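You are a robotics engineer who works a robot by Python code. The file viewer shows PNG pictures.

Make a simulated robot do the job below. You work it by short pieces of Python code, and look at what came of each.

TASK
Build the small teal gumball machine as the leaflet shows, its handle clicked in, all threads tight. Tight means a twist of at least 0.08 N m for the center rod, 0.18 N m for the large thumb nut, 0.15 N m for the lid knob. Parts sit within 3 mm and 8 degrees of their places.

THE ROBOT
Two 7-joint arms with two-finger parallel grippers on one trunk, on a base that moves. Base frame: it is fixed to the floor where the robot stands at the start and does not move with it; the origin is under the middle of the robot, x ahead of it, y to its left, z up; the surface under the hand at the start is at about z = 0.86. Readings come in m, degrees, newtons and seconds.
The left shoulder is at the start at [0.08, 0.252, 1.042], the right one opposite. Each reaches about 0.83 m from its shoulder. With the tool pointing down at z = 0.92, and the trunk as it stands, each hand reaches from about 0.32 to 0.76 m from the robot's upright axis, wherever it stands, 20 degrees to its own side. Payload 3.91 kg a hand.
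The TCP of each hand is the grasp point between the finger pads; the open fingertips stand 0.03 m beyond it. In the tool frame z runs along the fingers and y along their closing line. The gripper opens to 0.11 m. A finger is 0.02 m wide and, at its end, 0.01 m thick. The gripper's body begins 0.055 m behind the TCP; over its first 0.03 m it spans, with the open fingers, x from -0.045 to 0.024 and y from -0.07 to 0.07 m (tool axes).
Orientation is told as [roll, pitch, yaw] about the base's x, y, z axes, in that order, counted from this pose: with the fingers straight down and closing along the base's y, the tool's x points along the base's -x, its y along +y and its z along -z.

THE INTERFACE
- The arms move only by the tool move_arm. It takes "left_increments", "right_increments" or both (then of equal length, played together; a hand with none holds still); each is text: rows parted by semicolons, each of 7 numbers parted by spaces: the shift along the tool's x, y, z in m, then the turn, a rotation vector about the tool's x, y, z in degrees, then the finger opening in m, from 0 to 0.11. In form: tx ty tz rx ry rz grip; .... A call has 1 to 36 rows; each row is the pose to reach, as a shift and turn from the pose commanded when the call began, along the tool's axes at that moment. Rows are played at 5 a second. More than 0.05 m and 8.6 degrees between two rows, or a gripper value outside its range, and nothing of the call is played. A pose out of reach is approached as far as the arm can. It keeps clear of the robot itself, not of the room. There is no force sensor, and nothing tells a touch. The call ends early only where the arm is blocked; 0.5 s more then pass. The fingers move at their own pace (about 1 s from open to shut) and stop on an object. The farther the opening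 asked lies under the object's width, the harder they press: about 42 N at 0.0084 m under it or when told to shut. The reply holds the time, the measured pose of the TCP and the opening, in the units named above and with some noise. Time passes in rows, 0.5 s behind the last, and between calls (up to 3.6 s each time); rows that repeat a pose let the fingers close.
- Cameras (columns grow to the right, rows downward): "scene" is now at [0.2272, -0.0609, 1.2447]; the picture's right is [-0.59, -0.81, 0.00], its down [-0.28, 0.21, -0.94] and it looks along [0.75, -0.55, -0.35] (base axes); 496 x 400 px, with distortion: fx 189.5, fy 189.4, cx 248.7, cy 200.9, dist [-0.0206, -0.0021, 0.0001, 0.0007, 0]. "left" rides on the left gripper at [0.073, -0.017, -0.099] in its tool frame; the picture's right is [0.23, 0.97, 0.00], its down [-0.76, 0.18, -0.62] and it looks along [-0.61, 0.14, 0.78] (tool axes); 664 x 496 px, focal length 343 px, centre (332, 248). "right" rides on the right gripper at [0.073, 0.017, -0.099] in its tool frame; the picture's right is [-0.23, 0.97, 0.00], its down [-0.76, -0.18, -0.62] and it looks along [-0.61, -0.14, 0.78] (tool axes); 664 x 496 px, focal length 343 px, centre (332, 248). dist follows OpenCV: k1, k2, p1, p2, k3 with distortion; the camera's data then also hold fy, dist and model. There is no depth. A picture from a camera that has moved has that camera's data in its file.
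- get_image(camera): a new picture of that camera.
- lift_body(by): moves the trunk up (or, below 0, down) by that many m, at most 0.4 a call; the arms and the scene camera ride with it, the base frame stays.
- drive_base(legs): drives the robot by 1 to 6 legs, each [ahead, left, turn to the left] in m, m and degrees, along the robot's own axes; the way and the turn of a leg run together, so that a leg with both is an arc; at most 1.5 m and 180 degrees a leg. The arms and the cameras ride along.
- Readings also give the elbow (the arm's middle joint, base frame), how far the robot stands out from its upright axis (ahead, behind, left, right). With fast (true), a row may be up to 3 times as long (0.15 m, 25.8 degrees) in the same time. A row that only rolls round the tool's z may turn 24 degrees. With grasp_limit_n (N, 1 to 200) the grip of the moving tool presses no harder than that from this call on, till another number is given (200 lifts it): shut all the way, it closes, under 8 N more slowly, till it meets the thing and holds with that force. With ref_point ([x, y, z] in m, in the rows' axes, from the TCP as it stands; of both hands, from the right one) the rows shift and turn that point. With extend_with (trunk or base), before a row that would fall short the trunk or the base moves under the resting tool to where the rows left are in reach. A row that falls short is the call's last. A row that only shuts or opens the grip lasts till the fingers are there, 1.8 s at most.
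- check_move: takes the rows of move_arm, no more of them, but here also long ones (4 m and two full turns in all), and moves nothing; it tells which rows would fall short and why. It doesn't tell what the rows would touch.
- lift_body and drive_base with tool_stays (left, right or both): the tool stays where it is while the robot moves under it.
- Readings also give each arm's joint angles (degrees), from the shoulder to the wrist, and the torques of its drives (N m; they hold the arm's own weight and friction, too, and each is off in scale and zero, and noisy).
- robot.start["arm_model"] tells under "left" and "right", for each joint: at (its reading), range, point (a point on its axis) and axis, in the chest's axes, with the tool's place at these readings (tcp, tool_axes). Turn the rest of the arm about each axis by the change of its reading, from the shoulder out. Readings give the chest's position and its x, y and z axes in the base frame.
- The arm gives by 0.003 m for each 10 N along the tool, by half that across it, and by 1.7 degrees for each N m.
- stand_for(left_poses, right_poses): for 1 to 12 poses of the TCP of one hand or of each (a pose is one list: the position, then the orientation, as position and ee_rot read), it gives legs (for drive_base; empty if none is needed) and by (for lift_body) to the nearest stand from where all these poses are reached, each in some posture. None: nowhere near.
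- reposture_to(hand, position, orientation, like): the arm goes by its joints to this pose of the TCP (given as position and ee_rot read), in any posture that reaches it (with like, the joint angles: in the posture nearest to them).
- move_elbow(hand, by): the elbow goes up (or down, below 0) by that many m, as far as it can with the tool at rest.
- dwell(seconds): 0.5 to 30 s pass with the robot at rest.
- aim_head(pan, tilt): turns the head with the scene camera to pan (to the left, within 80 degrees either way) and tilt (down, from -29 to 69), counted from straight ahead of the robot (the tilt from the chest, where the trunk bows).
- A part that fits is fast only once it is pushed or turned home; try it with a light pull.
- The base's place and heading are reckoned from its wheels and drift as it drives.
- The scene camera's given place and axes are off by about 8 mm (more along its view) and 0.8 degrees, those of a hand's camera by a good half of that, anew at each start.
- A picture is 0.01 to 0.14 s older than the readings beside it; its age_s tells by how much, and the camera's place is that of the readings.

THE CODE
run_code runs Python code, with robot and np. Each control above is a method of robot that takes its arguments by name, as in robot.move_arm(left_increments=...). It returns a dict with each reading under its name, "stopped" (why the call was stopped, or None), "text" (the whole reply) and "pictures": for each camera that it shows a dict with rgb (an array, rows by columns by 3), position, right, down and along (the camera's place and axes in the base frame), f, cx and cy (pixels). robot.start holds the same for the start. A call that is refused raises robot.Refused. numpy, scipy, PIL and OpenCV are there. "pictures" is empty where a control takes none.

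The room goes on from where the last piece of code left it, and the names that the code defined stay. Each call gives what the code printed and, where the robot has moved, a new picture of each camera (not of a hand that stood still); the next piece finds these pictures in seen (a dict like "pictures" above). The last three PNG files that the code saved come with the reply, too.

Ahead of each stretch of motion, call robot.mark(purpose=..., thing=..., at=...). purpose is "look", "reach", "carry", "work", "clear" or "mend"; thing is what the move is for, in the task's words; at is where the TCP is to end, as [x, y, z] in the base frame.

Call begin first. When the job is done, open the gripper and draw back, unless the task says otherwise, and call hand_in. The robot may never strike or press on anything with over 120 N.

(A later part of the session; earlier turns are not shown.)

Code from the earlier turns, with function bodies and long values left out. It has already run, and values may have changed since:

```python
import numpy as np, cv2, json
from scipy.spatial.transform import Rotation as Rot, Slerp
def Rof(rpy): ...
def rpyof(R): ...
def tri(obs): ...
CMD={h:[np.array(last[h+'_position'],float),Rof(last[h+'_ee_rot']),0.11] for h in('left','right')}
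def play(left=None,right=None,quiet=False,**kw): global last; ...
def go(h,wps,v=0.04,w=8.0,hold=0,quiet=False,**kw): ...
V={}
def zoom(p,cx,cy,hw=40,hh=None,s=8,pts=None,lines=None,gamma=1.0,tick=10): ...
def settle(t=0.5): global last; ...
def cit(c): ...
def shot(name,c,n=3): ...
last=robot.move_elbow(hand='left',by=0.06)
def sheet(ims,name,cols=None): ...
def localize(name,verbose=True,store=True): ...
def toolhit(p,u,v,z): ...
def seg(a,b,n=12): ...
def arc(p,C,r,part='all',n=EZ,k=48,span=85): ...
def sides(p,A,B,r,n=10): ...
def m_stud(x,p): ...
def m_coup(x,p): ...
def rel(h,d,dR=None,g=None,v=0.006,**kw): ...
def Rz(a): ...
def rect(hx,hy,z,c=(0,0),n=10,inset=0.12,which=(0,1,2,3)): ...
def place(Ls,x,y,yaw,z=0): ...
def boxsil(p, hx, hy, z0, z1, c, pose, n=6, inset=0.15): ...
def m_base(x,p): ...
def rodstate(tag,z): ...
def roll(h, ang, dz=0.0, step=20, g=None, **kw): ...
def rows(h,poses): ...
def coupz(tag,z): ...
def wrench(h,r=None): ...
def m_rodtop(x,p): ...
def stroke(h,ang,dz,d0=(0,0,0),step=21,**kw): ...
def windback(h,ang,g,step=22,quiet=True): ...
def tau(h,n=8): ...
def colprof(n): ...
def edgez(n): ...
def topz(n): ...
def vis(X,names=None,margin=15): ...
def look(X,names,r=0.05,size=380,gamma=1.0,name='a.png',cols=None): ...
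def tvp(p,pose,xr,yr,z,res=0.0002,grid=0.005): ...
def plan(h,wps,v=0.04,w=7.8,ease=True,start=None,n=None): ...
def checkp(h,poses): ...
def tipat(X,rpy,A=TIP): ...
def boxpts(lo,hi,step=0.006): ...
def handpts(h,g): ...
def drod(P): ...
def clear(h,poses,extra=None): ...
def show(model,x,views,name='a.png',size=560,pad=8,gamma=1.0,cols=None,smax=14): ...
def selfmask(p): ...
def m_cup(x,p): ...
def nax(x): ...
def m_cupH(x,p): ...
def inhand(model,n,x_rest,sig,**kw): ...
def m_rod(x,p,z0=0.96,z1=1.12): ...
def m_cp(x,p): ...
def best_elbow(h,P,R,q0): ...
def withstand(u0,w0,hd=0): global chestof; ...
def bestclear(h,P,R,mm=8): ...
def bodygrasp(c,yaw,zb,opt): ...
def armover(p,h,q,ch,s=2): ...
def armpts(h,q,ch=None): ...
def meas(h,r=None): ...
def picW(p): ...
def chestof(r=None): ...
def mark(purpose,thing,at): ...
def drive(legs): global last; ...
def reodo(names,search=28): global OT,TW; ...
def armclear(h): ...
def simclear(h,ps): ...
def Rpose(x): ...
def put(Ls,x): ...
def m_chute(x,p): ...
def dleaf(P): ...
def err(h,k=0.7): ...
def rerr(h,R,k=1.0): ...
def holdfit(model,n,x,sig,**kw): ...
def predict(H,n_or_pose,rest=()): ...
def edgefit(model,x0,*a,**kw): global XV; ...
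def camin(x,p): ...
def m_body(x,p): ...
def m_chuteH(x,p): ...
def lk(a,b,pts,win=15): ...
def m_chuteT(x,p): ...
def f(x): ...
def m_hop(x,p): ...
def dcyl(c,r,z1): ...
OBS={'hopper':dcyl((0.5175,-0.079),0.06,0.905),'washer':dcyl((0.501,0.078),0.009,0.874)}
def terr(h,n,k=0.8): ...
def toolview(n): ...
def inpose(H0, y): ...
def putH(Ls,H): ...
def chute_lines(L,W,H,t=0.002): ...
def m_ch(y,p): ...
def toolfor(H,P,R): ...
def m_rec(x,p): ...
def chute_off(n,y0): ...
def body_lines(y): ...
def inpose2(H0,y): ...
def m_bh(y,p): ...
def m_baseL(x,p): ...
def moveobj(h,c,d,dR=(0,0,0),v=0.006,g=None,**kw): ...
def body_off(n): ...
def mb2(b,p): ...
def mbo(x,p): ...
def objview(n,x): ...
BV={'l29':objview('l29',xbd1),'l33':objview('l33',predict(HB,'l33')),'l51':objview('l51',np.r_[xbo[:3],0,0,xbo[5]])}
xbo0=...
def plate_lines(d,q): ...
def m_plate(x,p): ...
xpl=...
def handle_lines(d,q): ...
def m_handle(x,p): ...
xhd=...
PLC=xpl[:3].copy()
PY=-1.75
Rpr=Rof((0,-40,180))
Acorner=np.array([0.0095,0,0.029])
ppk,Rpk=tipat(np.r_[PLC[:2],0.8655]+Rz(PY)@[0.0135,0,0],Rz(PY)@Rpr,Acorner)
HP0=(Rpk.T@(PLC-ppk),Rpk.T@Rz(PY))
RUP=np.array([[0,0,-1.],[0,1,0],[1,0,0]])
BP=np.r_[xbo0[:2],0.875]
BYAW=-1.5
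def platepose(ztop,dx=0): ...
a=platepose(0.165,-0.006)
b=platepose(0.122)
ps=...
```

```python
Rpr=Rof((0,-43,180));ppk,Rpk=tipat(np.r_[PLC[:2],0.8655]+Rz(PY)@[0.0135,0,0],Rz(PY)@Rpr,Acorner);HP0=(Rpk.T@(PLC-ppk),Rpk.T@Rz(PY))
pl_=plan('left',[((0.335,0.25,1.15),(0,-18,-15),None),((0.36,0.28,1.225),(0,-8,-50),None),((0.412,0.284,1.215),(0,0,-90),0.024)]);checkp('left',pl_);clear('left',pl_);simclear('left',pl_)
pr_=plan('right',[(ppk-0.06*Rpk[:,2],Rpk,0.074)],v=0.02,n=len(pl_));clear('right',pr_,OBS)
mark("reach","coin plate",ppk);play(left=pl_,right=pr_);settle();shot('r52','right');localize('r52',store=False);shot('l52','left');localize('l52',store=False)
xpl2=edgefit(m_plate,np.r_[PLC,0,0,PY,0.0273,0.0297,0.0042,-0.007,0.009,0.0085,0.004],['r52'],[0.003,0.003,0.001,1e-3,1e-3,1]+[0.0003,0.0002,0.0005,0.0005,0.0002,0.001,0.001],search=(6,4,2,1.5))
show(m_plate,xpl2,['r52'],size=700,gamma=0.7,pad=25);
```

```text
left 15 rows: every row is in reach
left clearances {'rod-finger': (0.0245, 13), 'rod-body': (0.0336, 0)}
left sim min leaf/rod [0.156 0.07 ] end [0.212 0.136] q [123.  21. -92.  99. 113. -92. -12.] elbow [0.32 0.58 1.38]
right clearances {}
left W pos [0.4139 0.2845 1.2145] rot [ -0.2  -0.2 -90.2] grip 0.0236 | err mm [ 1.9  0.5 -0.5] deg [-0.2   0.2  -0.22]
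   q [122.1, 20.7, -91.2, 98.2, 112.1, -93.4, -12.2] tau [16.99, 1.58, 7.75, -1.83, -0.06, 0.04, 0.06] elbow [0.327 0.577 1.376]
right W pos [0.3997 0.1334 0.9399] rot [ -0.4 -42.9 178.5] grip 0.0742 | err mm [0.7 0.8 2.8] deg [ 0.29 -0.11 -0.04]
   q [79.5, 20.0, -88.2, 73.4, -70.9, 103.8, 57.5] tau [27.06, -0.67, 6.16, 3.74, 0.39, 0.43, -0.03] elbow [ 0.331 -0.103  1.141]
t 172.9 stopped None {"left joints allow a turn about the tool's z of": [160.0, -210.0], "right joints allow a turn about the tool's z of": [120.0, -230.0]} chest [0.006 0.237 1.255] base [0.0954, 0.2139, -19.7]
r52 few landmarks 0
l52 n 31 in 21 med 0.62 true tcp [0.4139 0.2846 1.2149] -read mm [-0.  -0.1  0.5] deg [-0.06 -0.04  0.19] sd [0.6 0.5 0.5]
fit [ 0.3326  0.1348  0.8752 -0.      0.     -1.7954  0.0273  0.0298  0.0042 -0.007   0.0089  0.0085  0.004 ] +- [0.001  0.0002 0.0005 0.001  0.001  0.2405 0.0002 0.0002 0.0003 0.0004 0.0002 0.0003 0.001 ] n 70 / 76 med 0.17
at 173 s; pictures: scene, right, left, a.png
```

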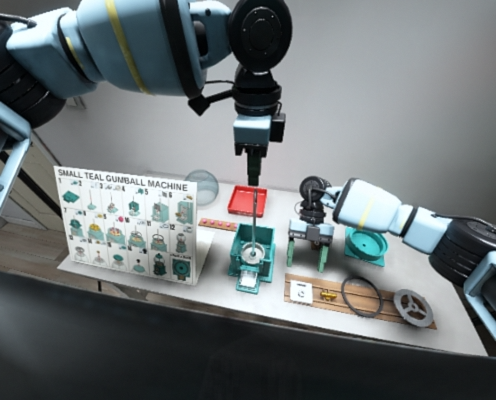

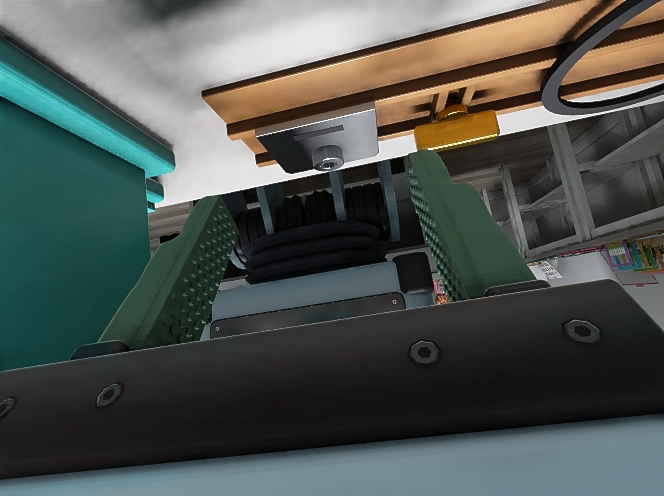

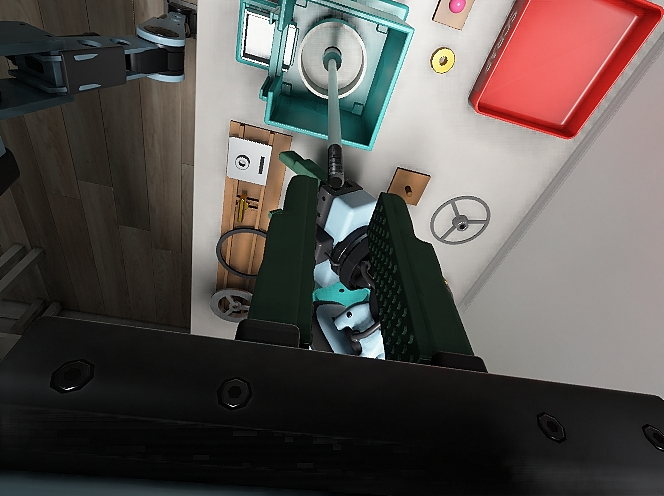

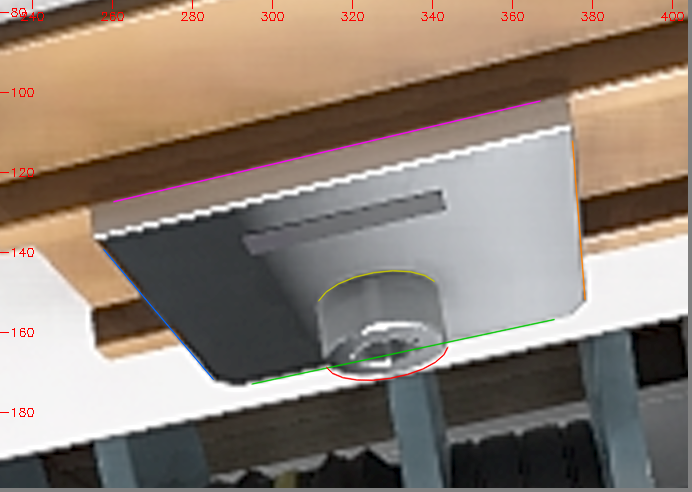

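```python
PLC=np.array([0.3323,0.1347,0.875]);ppk,Rpk=tipat(np.r_[PLC[:2],0.866]+Rz(PY)@[0.0125,0,0],Rz(PY)@Rpr,Acorner);HP0=(Rpk.T@(PLC-ppk),Rpk.T@Rz(PY))
go('right',[(ppk-err('right',0.8),rerr('right',Rpk,0.7),0.07)],v=0.015);print('off',(meas('right')[0]-ppk)*1e3);shot('r53','right')
PD=xpl2[6:13]
def m_ph(y,p):
    H=inpose(HP0,y[:4]);return putH(plate_lines(PD,H[1].T@(p['position']-HP0[0])),H)
y=edgefit(m_ph,[0,0,0,0],[toolview('r53')],[0.003,0.003,0.3,0.003],search=(8,5,3,1.5),usemask=False)
show(m_ph,y,[toolview('r53')],size=800,gamma=0.7,pad=45);
```

```text
right W pos [0.358  0.134  0.8951] rot [ -0.2 -42.9 178.3] grip 0.0702 | err mm [0.9 0.7 3.3] deg [ 0.29 -0.18 -0.15]
   q [74.5, 22.4, -90.3, 80.1, -74.0, 97.9, 60.2] tau [25.63, -0.35, 6.52, 4.17, 0.52, 0.42, -0.01] elbow [ 0.317 -0.117  1.115]
t 175.0 stopped None {"right joints allow a turn about the tool's z of": [130.0, -230.0]} chest [0.007 0.237 1.255] base [0.0954, 0.2139, -19.7]
off [0.3954 0.0802 1.4118]
fit [ 0.0006  0.0011 -0.0463  0.0009] +- [0.0002 0.0003 0.1369 0.0001] n 65 / 76 med 0.3
at 175 s; pictures: scene, right, a.png
```

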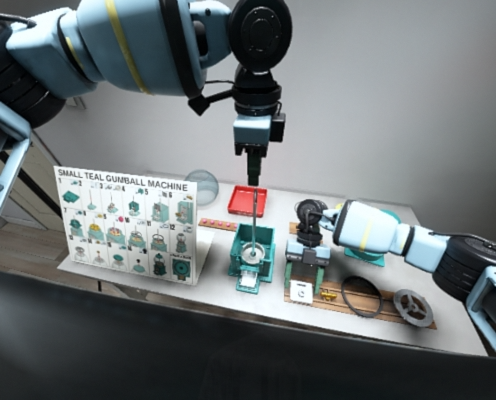

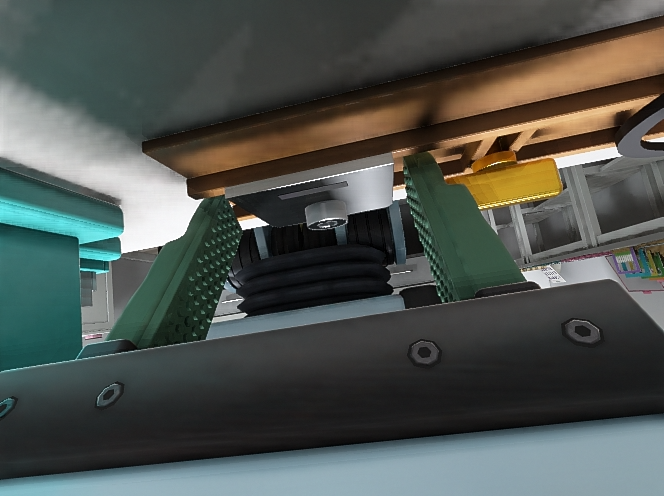

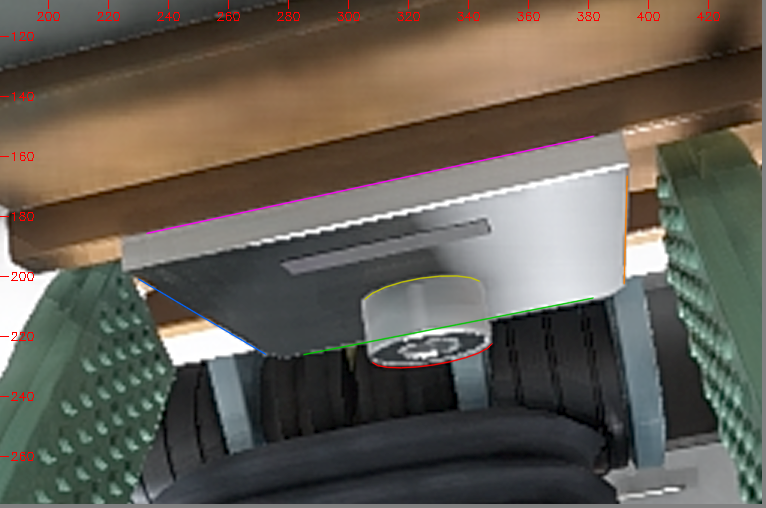

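```python
import inspect,time
sheet([V['r53']['rgb'],V['l52']['rgb'],V['r52']['rgb'],robot.get_image(camera='scene')['pictures']['scene']['rgb']],'a.png',2)
sheet([V['L3']['rgb'],V['L2']['rgb']],'b.png')
```

```text
at 175 s; pictures: a.png, b.png
```

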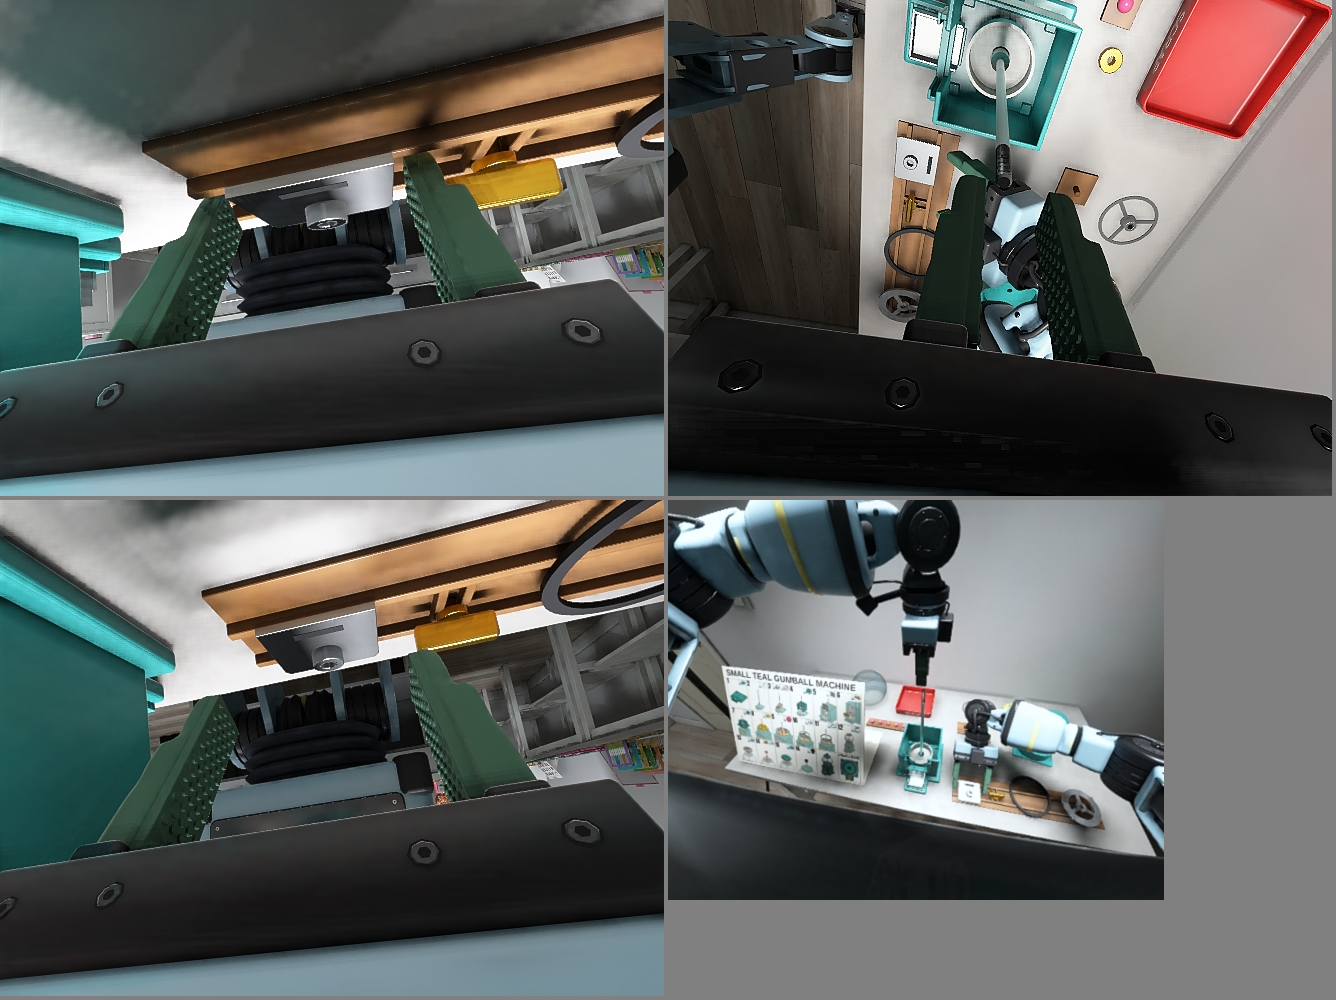

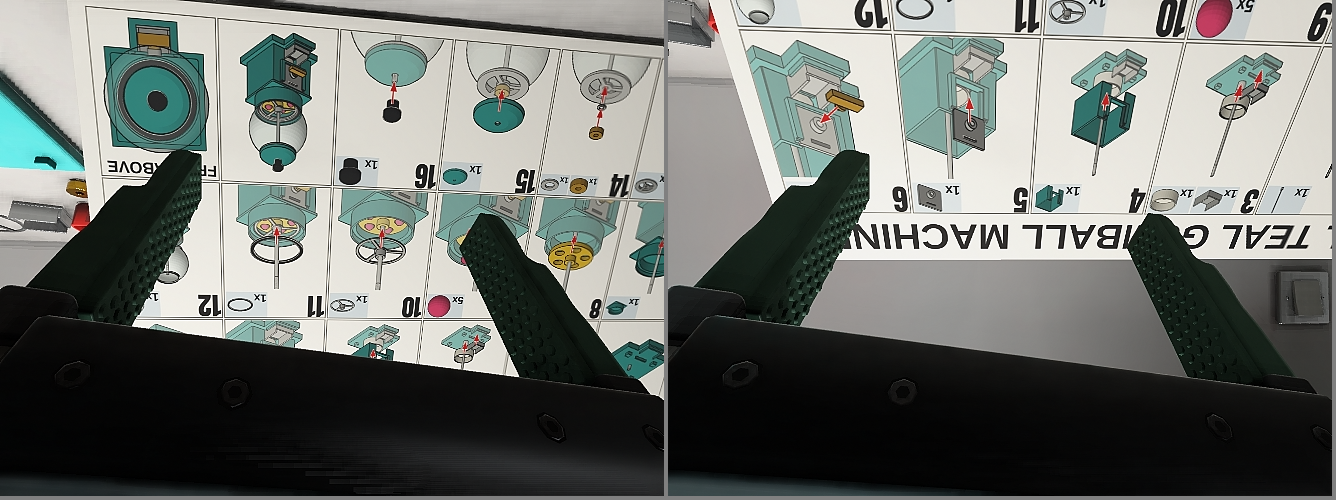

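```python
mark('reach','coin plate',CMD['right'][0])
p,R,g=CMD['right'];p=p+[0,0,-0.0008]+R@[0,0.0006,0]
play(right=[(p,R,0.066),(p,R,0.0)],grasp_limit_n=40)
print(last['right_grip_width'])
```

```text
right W pos [0.3578 0.1335 0.8931] rot [ -0.2 -43.  178.2] grip 0.059 | err mm [0.7 0.8 2.1] deg [ 0.3  -0.08 -0.25]
   q [74.4, 22.3, -90.4, 79.7, -74.0, 98.0, 60.0] tau [23.97, -0.41, 5.92, 4.23, 0.09, -0.05, 0.02] elbow [ 0.317 -0.116  1.115]
t 176.0 stopped None {"right joints allow a turn about the tool's z of": [130.0, -230.0]} chest [0.006 0.237 1.255] base [0.0954, 0.2139, -19.7]
0.059
at 176 s; pictures: scene, right
```

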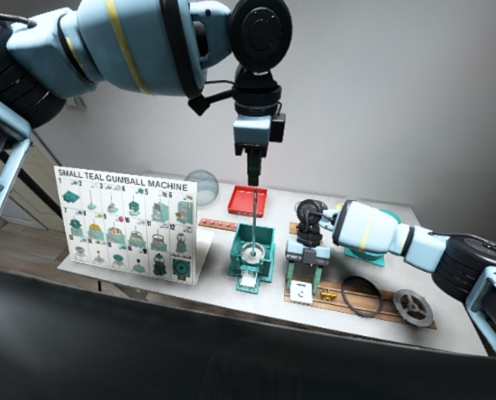

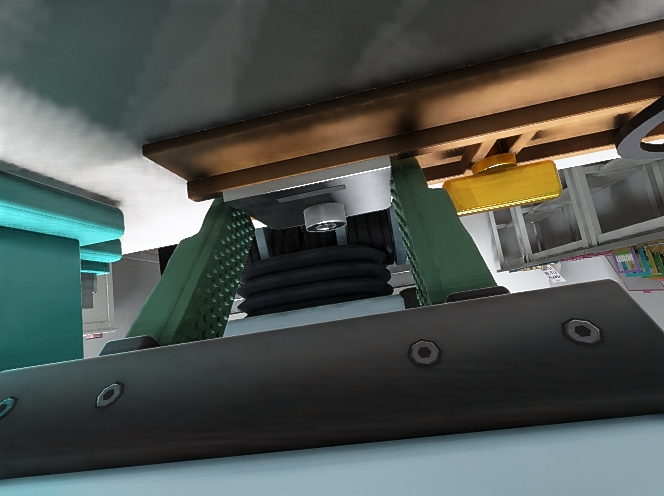

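```python
shot('r54','right');localize('r54',store=False)
tvw=toolview('r54')
y=edgefit(m_ph,np.array([0.0006,0.0,0,0]),[tvw],sig=[0.003,0.003,3,0.001])
print(y)
y=y[0] if isinstance(y,tuple) else y
show(m_ph,y,[tvw],size=900)
print(OBS.keys())
```

```text
r54 few landmarks 0
fit [-0.0002  0.0009 -0.7769  0.    ] +- [0.0003 0.0006 0.1884 0.0001] n 53 / 76 med 0.2
[-0.0002  0.0009 -0.7769  0.    ]
dict_keys(['hopper', 'washer'])
at 176 s; pictures: a.png
```

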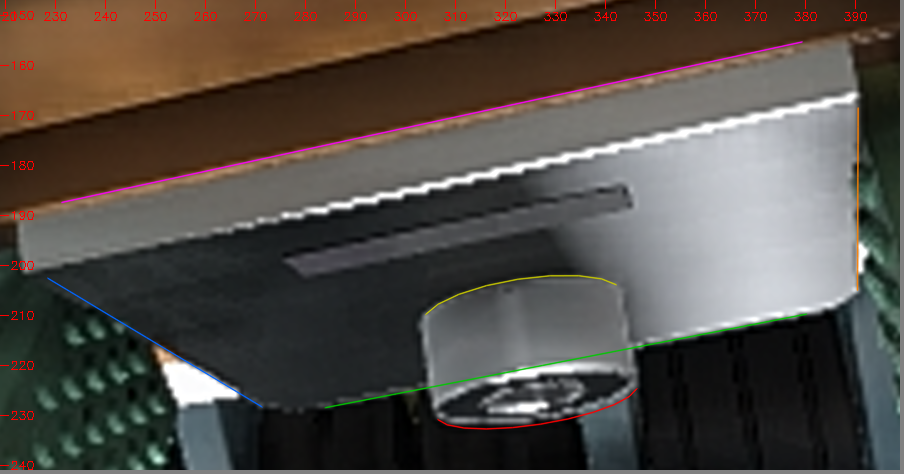

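```python
def dbox(c,h,yaw=0):
    R=Rz(yaw);return lambda P:np.linalg.norm(np.maximum(np.abs((P-np.array(c))@R)-np.array(h),0),axis=1)
OB2={'body':dbox((0.4118-0.004,0.2812,0.923),(0.0585,0.0542,0.0485),-1.5),'base':dbox((0.39,0.2815,0.875),(0.09,0.065,0.02),-1.5)}
P1,R1=platepose(0.160)
print(P1,rpyof(R1))
p,R,g=CMD['right']
pp=plan('right',[(p+[0,0,0.012],None,None,0.008),(p+[-0.005,0.0,0.06],None,None,0.03),((0.325,0.2,1.03),(0,10,178),None),(P1+[-0.005,0,0.005],R1,None),(P1,R1,None,0.01)],v=0.035,w=7)
clear('right',[(a,b,0.059) for a,b,c in pp],OB2)
# plate clearance
pl=np.array([[sx*0.0273,sy*0.03,z] for sx in(-1,1) for sy in(-1,1) for z in(0,-0.004)])@HP0[1].T+HP0[0]
print([round(OB2['body'](pl@b.T+a).min(),3) for a,b,c in pp])
checkp('right',pp);simclear('right',pp)
```

```text
[0.3345 0.2832 1.033 ] [ -0.   47.  178.5]
right clearances {'table-finger': (0.0061, 0), 'body-finger': (0.0117, 8), 'body-body': (0.0315, 0), 'base-body': (0.0328, 0), 'table-cam': (0.0306, 0)}
[np.float64(0.066), np.float64(0.066), np.float64(0.066), np.float64(0.063), np.float64(0.054), np.float64(0.046), np.float64(0.037), np.float64(0.029), np.float64(0.026), np.float64(0.031), np.float64(0.037), np.float64(0.031), np.float64(0.024), np.float64(0.017), np.float64(0.012), np.float64(0.011), np.float64(0.012), np.float64(0.009)]
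right 18 rows: every row is in reach
right sim min leaf/rod [0.185 0.067] end [0.185 0.1  ] q [  99.   -3. -107.  123. -136.  107.  128.] elbow [0.36 0.03 1.24]
at 176 s; pictures: scene
```

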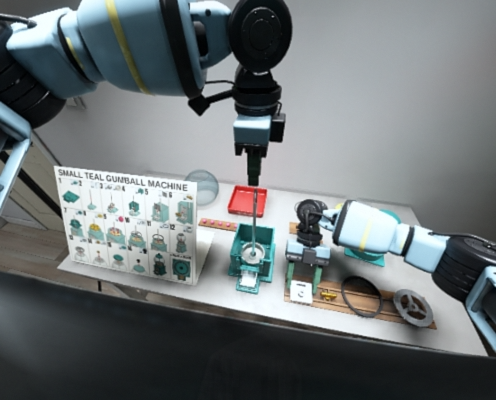

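```python
mark('carry','coin plate',platepose(0.122)[0])
P1,R1=platepose(0.162)
p,R,g=CMD['right']
pp=plan('right',[(p+[0,0,0.012],None,None,0.008),(p+[-0.005,0.0,0.075],None,None,0.03),((0.32,0.19,1.04),(0,10,178),None),(P1+[-0.006,0,0.006],R1,None),(P1,R1,None,0.01)],v=0.035,w=7)
clear('right',[(a,b,0.059) for a,b,c in pp],OB2)
play(right=pp[:5],quiet=True);print(last['right_grip_width'])
shot('r55','right',1)
if last['right_grip_width']>0.055:
    play(right=pp[5:])
    shot('r56','right');shot('l56','left')
    sheet([V['r55']['rgb'],V['l56']['rgb']],'a.png')
```

```text
right clearances {'table-finger': (0.006, 0), 'body-finger': (0.0244, 8), 'body-body': (0.0315, 0), 'base-body': (0.0327, 0), 'table-cam': (0.0305, 0)}
0.059
right W pos [0.3354 0.2831 1.0381] rot [ -0.5  47.  177.9] grip 0.059 | err mm [ 0.9 -0.1  3.1] deg [ 0.34 -0.01 -0.25]
   q [108.2, -6.4, -111.0, 123.8, -129.2, 100.1, 135.6] tau [19.4, 2.25, 6.57, 2.95, -0.56, 0.54, 0.03] elbow [0.352 0.048 1.286]
t 180.6 stopped None {"right joints allow a turn about the tool's z of": [50.0, -70.0]} chest [0.007 0.237 1.255] base [0.0955, 0.2139, -19.7]
at 181 s; pictures: scene, right, a.png
```

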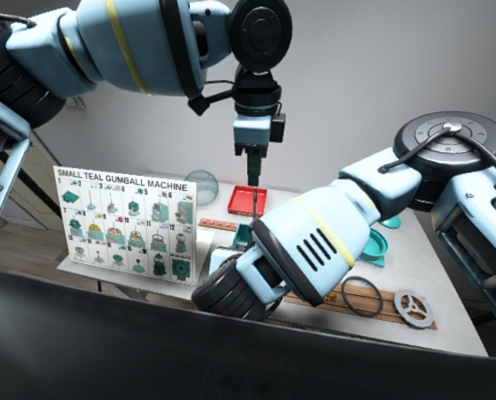

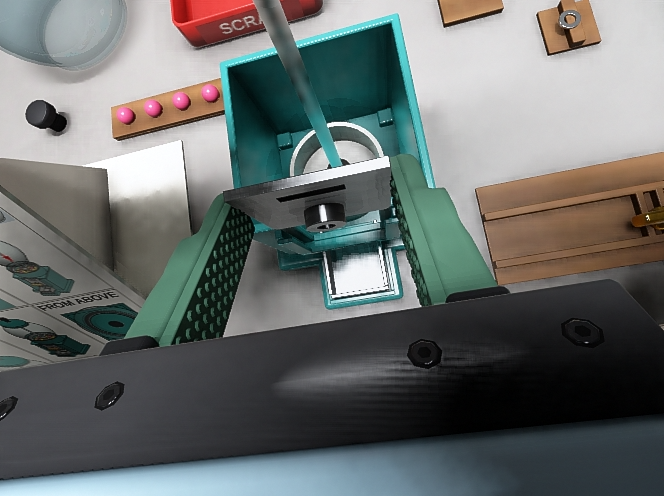

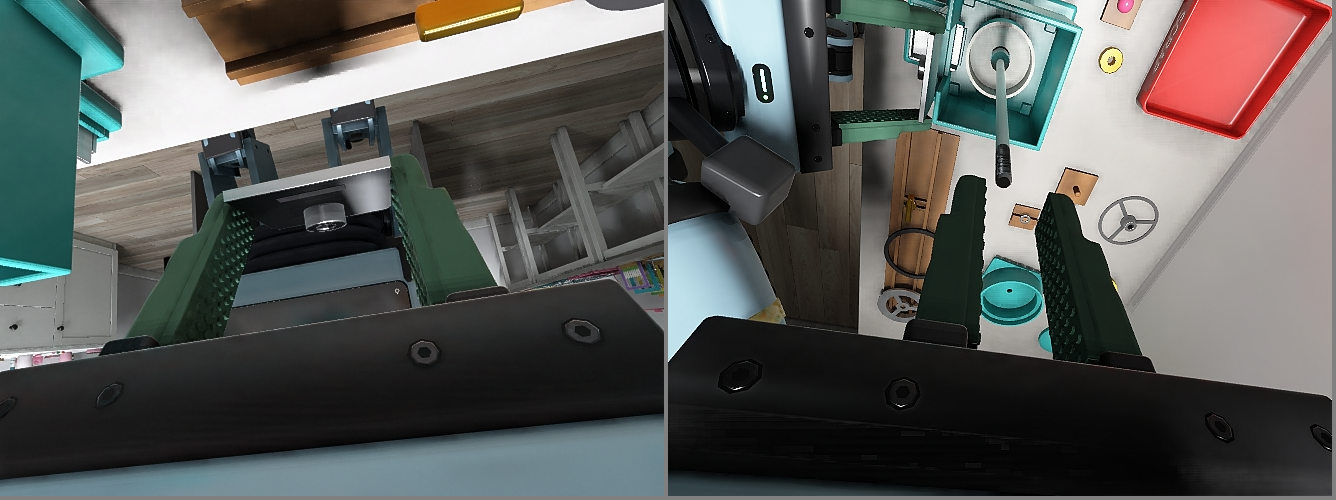

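```python
localize('r56',store=False);localize('l56',store=False)
t55,t56=toolview('r55'),toolview('r56')
y=edgefit(m_ph,np.array([-0.0002,0.0009,0,0]),[t55,t56],sig=[0.003,0.003,3,0.001],usemask=False)
HP=inpose(HP0,y)
ims=show(m_ph,y,[t55,t56],size=900,name=None)
xb_=xbo0.copy();xb_[5]=-1.4
xb56=edgefit(m_body,xb_,['r56'],sig=[0.003,0.003,0.001,0.01,0.01,1,1e-5,1e-5,1e-5])
ims+=show(m_body,xb56,['r56','l56'],size=900,name=None)
sheet(ims,'a.png',2)
```

```text
r56 n 22 in 16 med 0.4 true tcp [0.3344 0.2832 1.0371] -read mm [-0.9  0.1 -1. ] deg [ 0.03 -0.06  0.17] sd [0.3 0.5 0.2]
l56 n 34 in 18 med 0.88 true tcp [0.4137 0.285  1.2139] -read mm [-0.3  0.6 -0.1] deg [0.05 0.02 0.17] sd [0.6 0.6 0.6]
fit [-0.0004  0.0009 -0.0514 -0.0001] +- [0.0002 0.0002 0.1058 0.0001] n 130 / 152 med 0.32
fit [ 0.4114  0.2812  0.8767 -0.0002 -0.0002 -1.4748  0.0542  0.0043  0.0964] +- [0.0001 0.0001 0.0002 0.01   0.01   0.1067 0.     0.     0.    ] n 88 / 136 med 0.28
at 181 s; pictures: a.png
```

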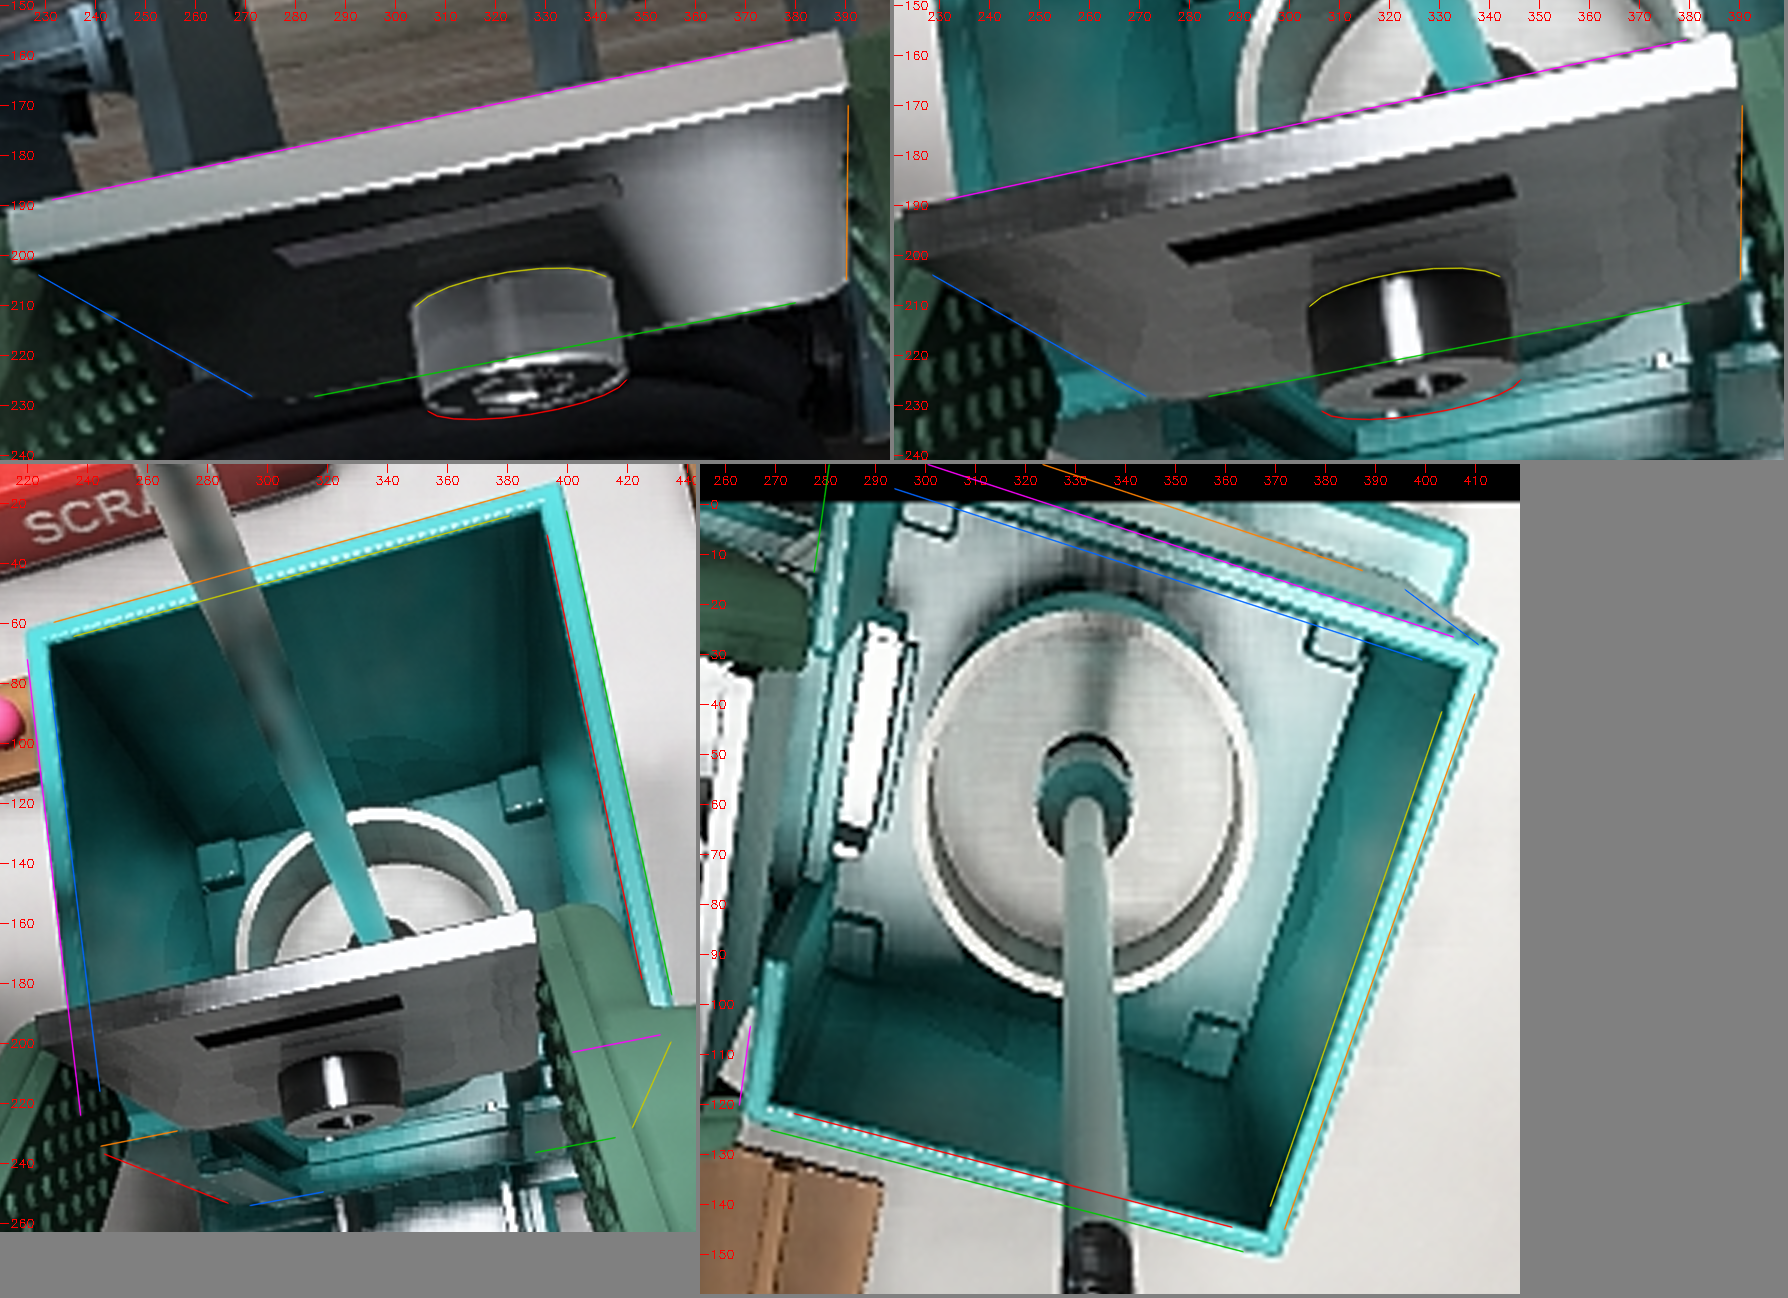

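```python
def bodyrel(n,show_=False):
    xb_=xbo0.copy();xb_[:3]=BP+[0,0,0.0002];xb_[5]=BYAW
    def mb(x,p):
        a,t,H=x[6:9];o=rect(a,a,H,n=16,inset=0.06,which=(0,2,3))+rect(a-t,a-t,H,n=16,inset=0.06,which=(0,2,3))
        return put(o,x)
    x=edgefit(mb,xb_,[n],sig=[0.003,0.003,0.0007,0.01,0.01,1,3e-4,6e-4,1e-5])
    if show_:show(mb,x,[n],size=900)
    return x
def platerel(n,x):
    P,R=V[n].get('ttool',V[n]['tool']);Rb=Rpose(x);o=Rb.T@(P+R@HP[0]-x[:3]);Ro=Rb.T@R@HP[1]
    for nm,q in(('bottom back L',(-0.0273,0.0297,-0.0042)),('bottom back R',(-0.0273,-0.0297,-0.0042)),('top back',(0.0273,0,-0.0042))):print(nm,((o+Ro@q)*1e3).round(1))
    print('rot err',Rot.from_matrix(Ro@RUP.T).as_rotvec(degrees=True).round(2));return o,Ro
x56=bodyrel('r56',True);o,Ro=platerel('r56',x56)
L=V['l56'];Pp,Rp=V['r56']['ttool']
xp=predict(HP,'r56')
def m_pw(x,p):
    H=(Pp+Rp@HP[0]+x[:3],Rp@HP[1]);return putH(plate_lines(PD,H[1].T@(p['position']-H[0])),H)
show(m_pw,np.zeros(3),['l56'],name='b.png',size=900,pad=20)
```

```text
fit [ 0.412   0.2812  0.8758  0.0001 -0.0001 -1.4424  0.0546  0.0046  0.0964] +- [0.0003 0.0001 0.0006 0.01   0.01   0.104  0.0002 0.0001 0.    ] n 80 / 96 med 0.22
bottom back L [-54.2  30.  108. ]
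bottom back R [-54.3 -29.4 107.6]
top back [-54.2  -0.  162.4]
rot err [ 0.37 -0.01 -0.13]
at 181 s; pictures: a.png, b.png
```

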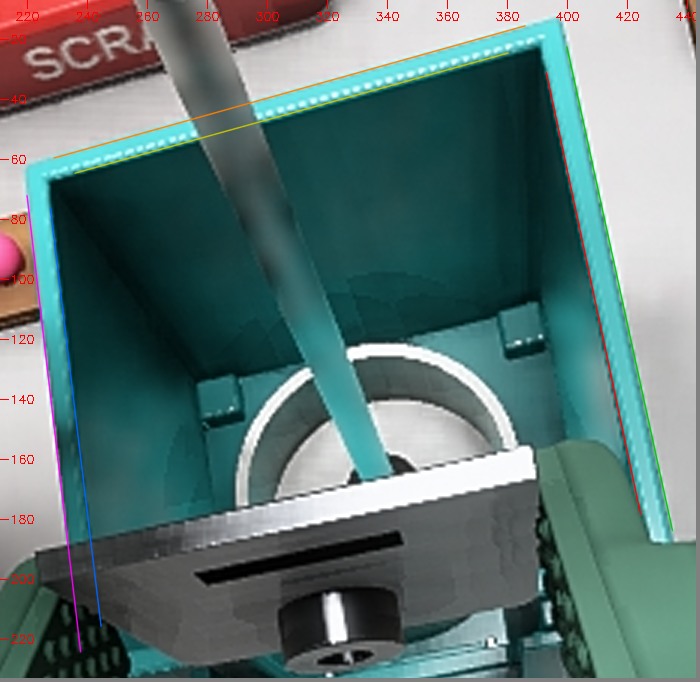

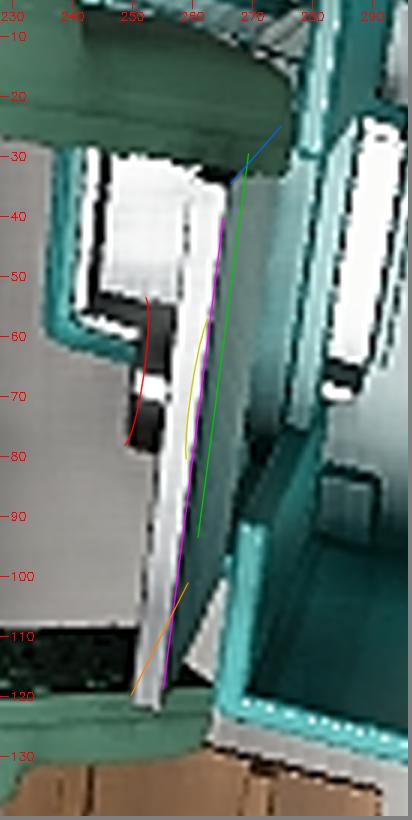

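```python
p,R,g=CMD['right']
go('right',[(p+[-0.0012,-0.0002,-0.007],None,None,0.005),(p+[-0.0012,-0.0002,-0.0145],None,None,0.003)])
shot('r57','right');shot('l57','left');localize('r57',store=False);localize('l57',store=False)
x57=bodyrel('r57');o,Ro=platerel('r57',x57)
sheet([zoom(V['r57'],320,215,110,60,5),zoom(V['l57'],268,70,40,65,7)],'a.png')
```

```text
right W pos [0.3336 0.2826 1.0225] rot [ -0.5  47.  177.9] grip 0.059 | err mm [ 0.4 -0.4  2. ] deg [ 0.34 -0.01 -0.25]
   q [106.7, -7.0, -112.9, 122.9, -130.9, 99.7, 136.4] tau [19.32, 0.67, 6.31, 2.71, -0.56, 0.61, -0.01] elbow [0.354 0.052 1.279]
t 181.7 stopped None {"right joints allow a turn about the tool's z of": [50.0, -70.0]} chest [0.007 0.237 1.255] base [0.0954, 0.2139, -19.7]
r57 n 18 in 15 med 0.4 true tcp [0.3336 0.2834 1.0226] -read mm [-0.   0.9  0.1] deg [ 0.07 -0.05  0.19] sd [0.3 0.5 0.2]
l57 n 34 in 17 med 1.01 true tcp [0.414  0.2854 1.2143] -read mm [0.1 0.6 0.2] deg [ 0.04 -0.04  0.17] sd [0.6 0.6 0.6]
fit [ 0.412   0.2811  0.8757 -0.0001  0.0002 -1.4561  0.0545  0.0044  0.0964] +- [0.0004 0.0001 0.0006 0.01   0.01   0.0947 0.0002 0.0001 0.    ] n 80 / 96 med 0.24
bottom back L [-55.1  30.5  93.5]
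bottom back R [-55.2 -28.9  93.1]
top back [-55.1   0.4 147.9]
rot err [ 0.41  0.   -0.1 ]
at 182 s; pictures: scene, right, a.png
```

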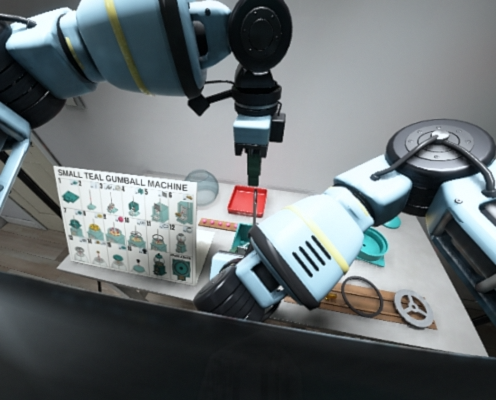

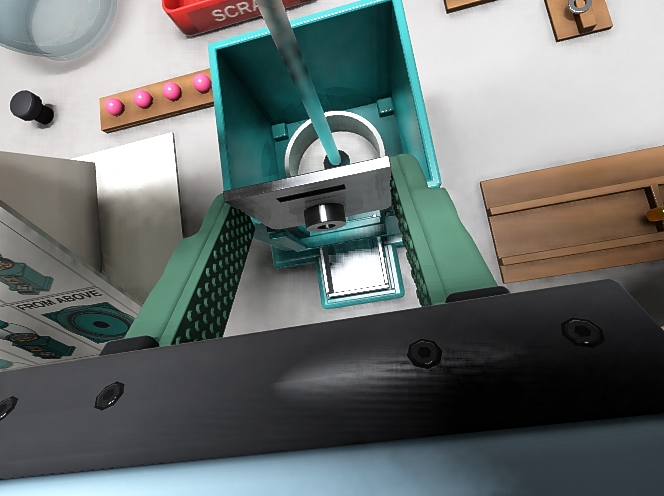

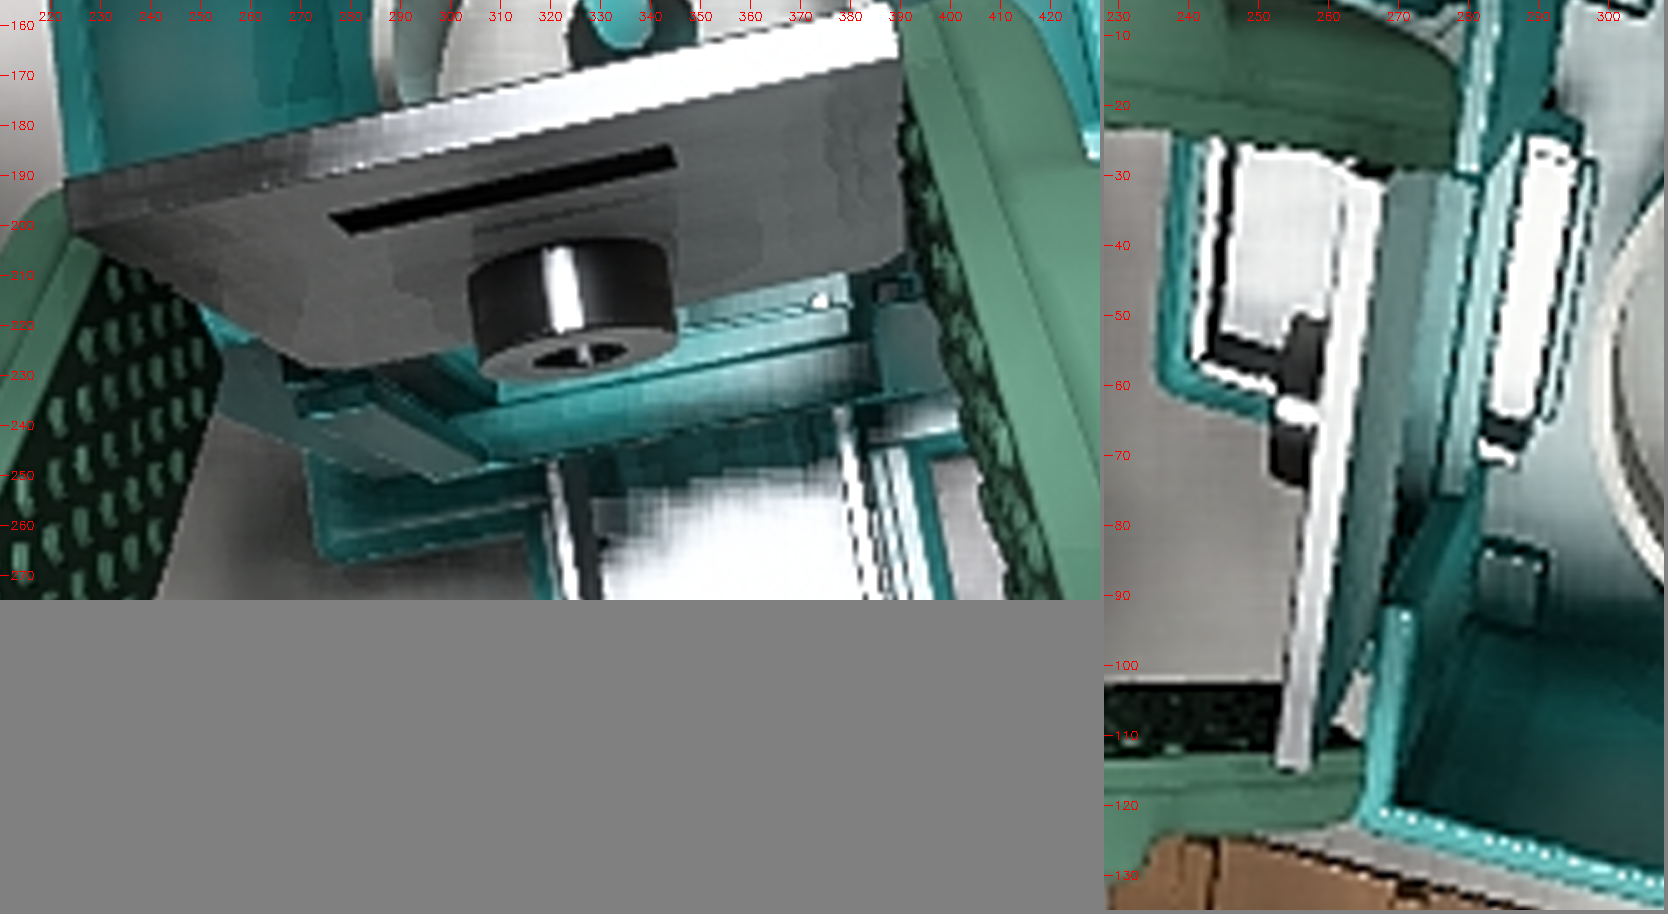

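```python
p,R,g=CMD['right']
R2=Rot.from_rotvec([-0.3,0,0.1],degrees=True).as_matrix()@R
go('right',[(p+[0.0010,-0.0003,-0.0008],R2,None,0.0007),(p+[0.0010,-0.0003,-0.007],R2,None,0.002)])
shot('r58','right');shot('l58','left');localize('r58',store=False);localize('l58',store=False)
y=edgefit(m_ph,np.array([-0.0004,0.0009,0,0]),[toolview('r58')],sig=[0.003,0.003,3,0.001],usemask=False)
x58=bodyrel('r58');o,Ro=platerel('r58',x58)
sheet([zoom(V['r58'],320,215,110,60,5),zoom(V['l58'],268,70,40,65,7)],'a.png')
```

```text
right W pos [0.3337 0.2839 1.0165] rot [  0.2  46.8 178.4] grip 0.059 | err mm [-0.6  1.1  3. ] deg [ 0.17  0.2  -0.36]
   q [106.0, -7.5, -113.7, 122.3, -131.4, 99.7, 136.4] tau [19.43, 0.7, 6.4, 2.64, -0.55, 0.62, 0.0] elbow [0.355 0.053 1.274]
t 183.1 stopped None {"right joints allow a turn about the tool's z of": [50.0, -60.0]} chest [0.007 0.237 1.255] base [0.0954, 0.2139, -19.7]
r58 n 18 in 14 med 0.24 true tcp [0.3341 0.2842 1.0165] -read mm [0.4 0.3 0. ] deg [ 0.04 -0.17  0.2 ] sd [0.3 0.5 0.2]
l58 n 34 in 19 med 0.82 true tcp [0.4135 0.2849 1.2143] -read mm [-0.3  0.1  0.2] deg [-0.01  0.    0.13] sd [0.6 0.5 0.6]
fit [-0.0005  0.0008  0.266  -0.    ] +- [0.0002 0.0003 0.1406 0.0001] n 69 / 76 med 0.26
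fit [ 0.4122  0.2814  0.8758 -0.0002  0.0003 -1.4408  0.0545  0.0045  0.0964] +- [0.0004 0.0001 0.0005 0.01   0.01   0.0943 0.0002 0.0001 0.    ] n 74 / 96 med 0.21
bottom back L [-54.8  30.5  87.1]
bottom back R [-55.  -28.9  87.2]
top back [-54.8   0.8 141.7]
rot err [-0.09  0.09 -0.13]
at 183 s; pictures: scene, right, a.png
```

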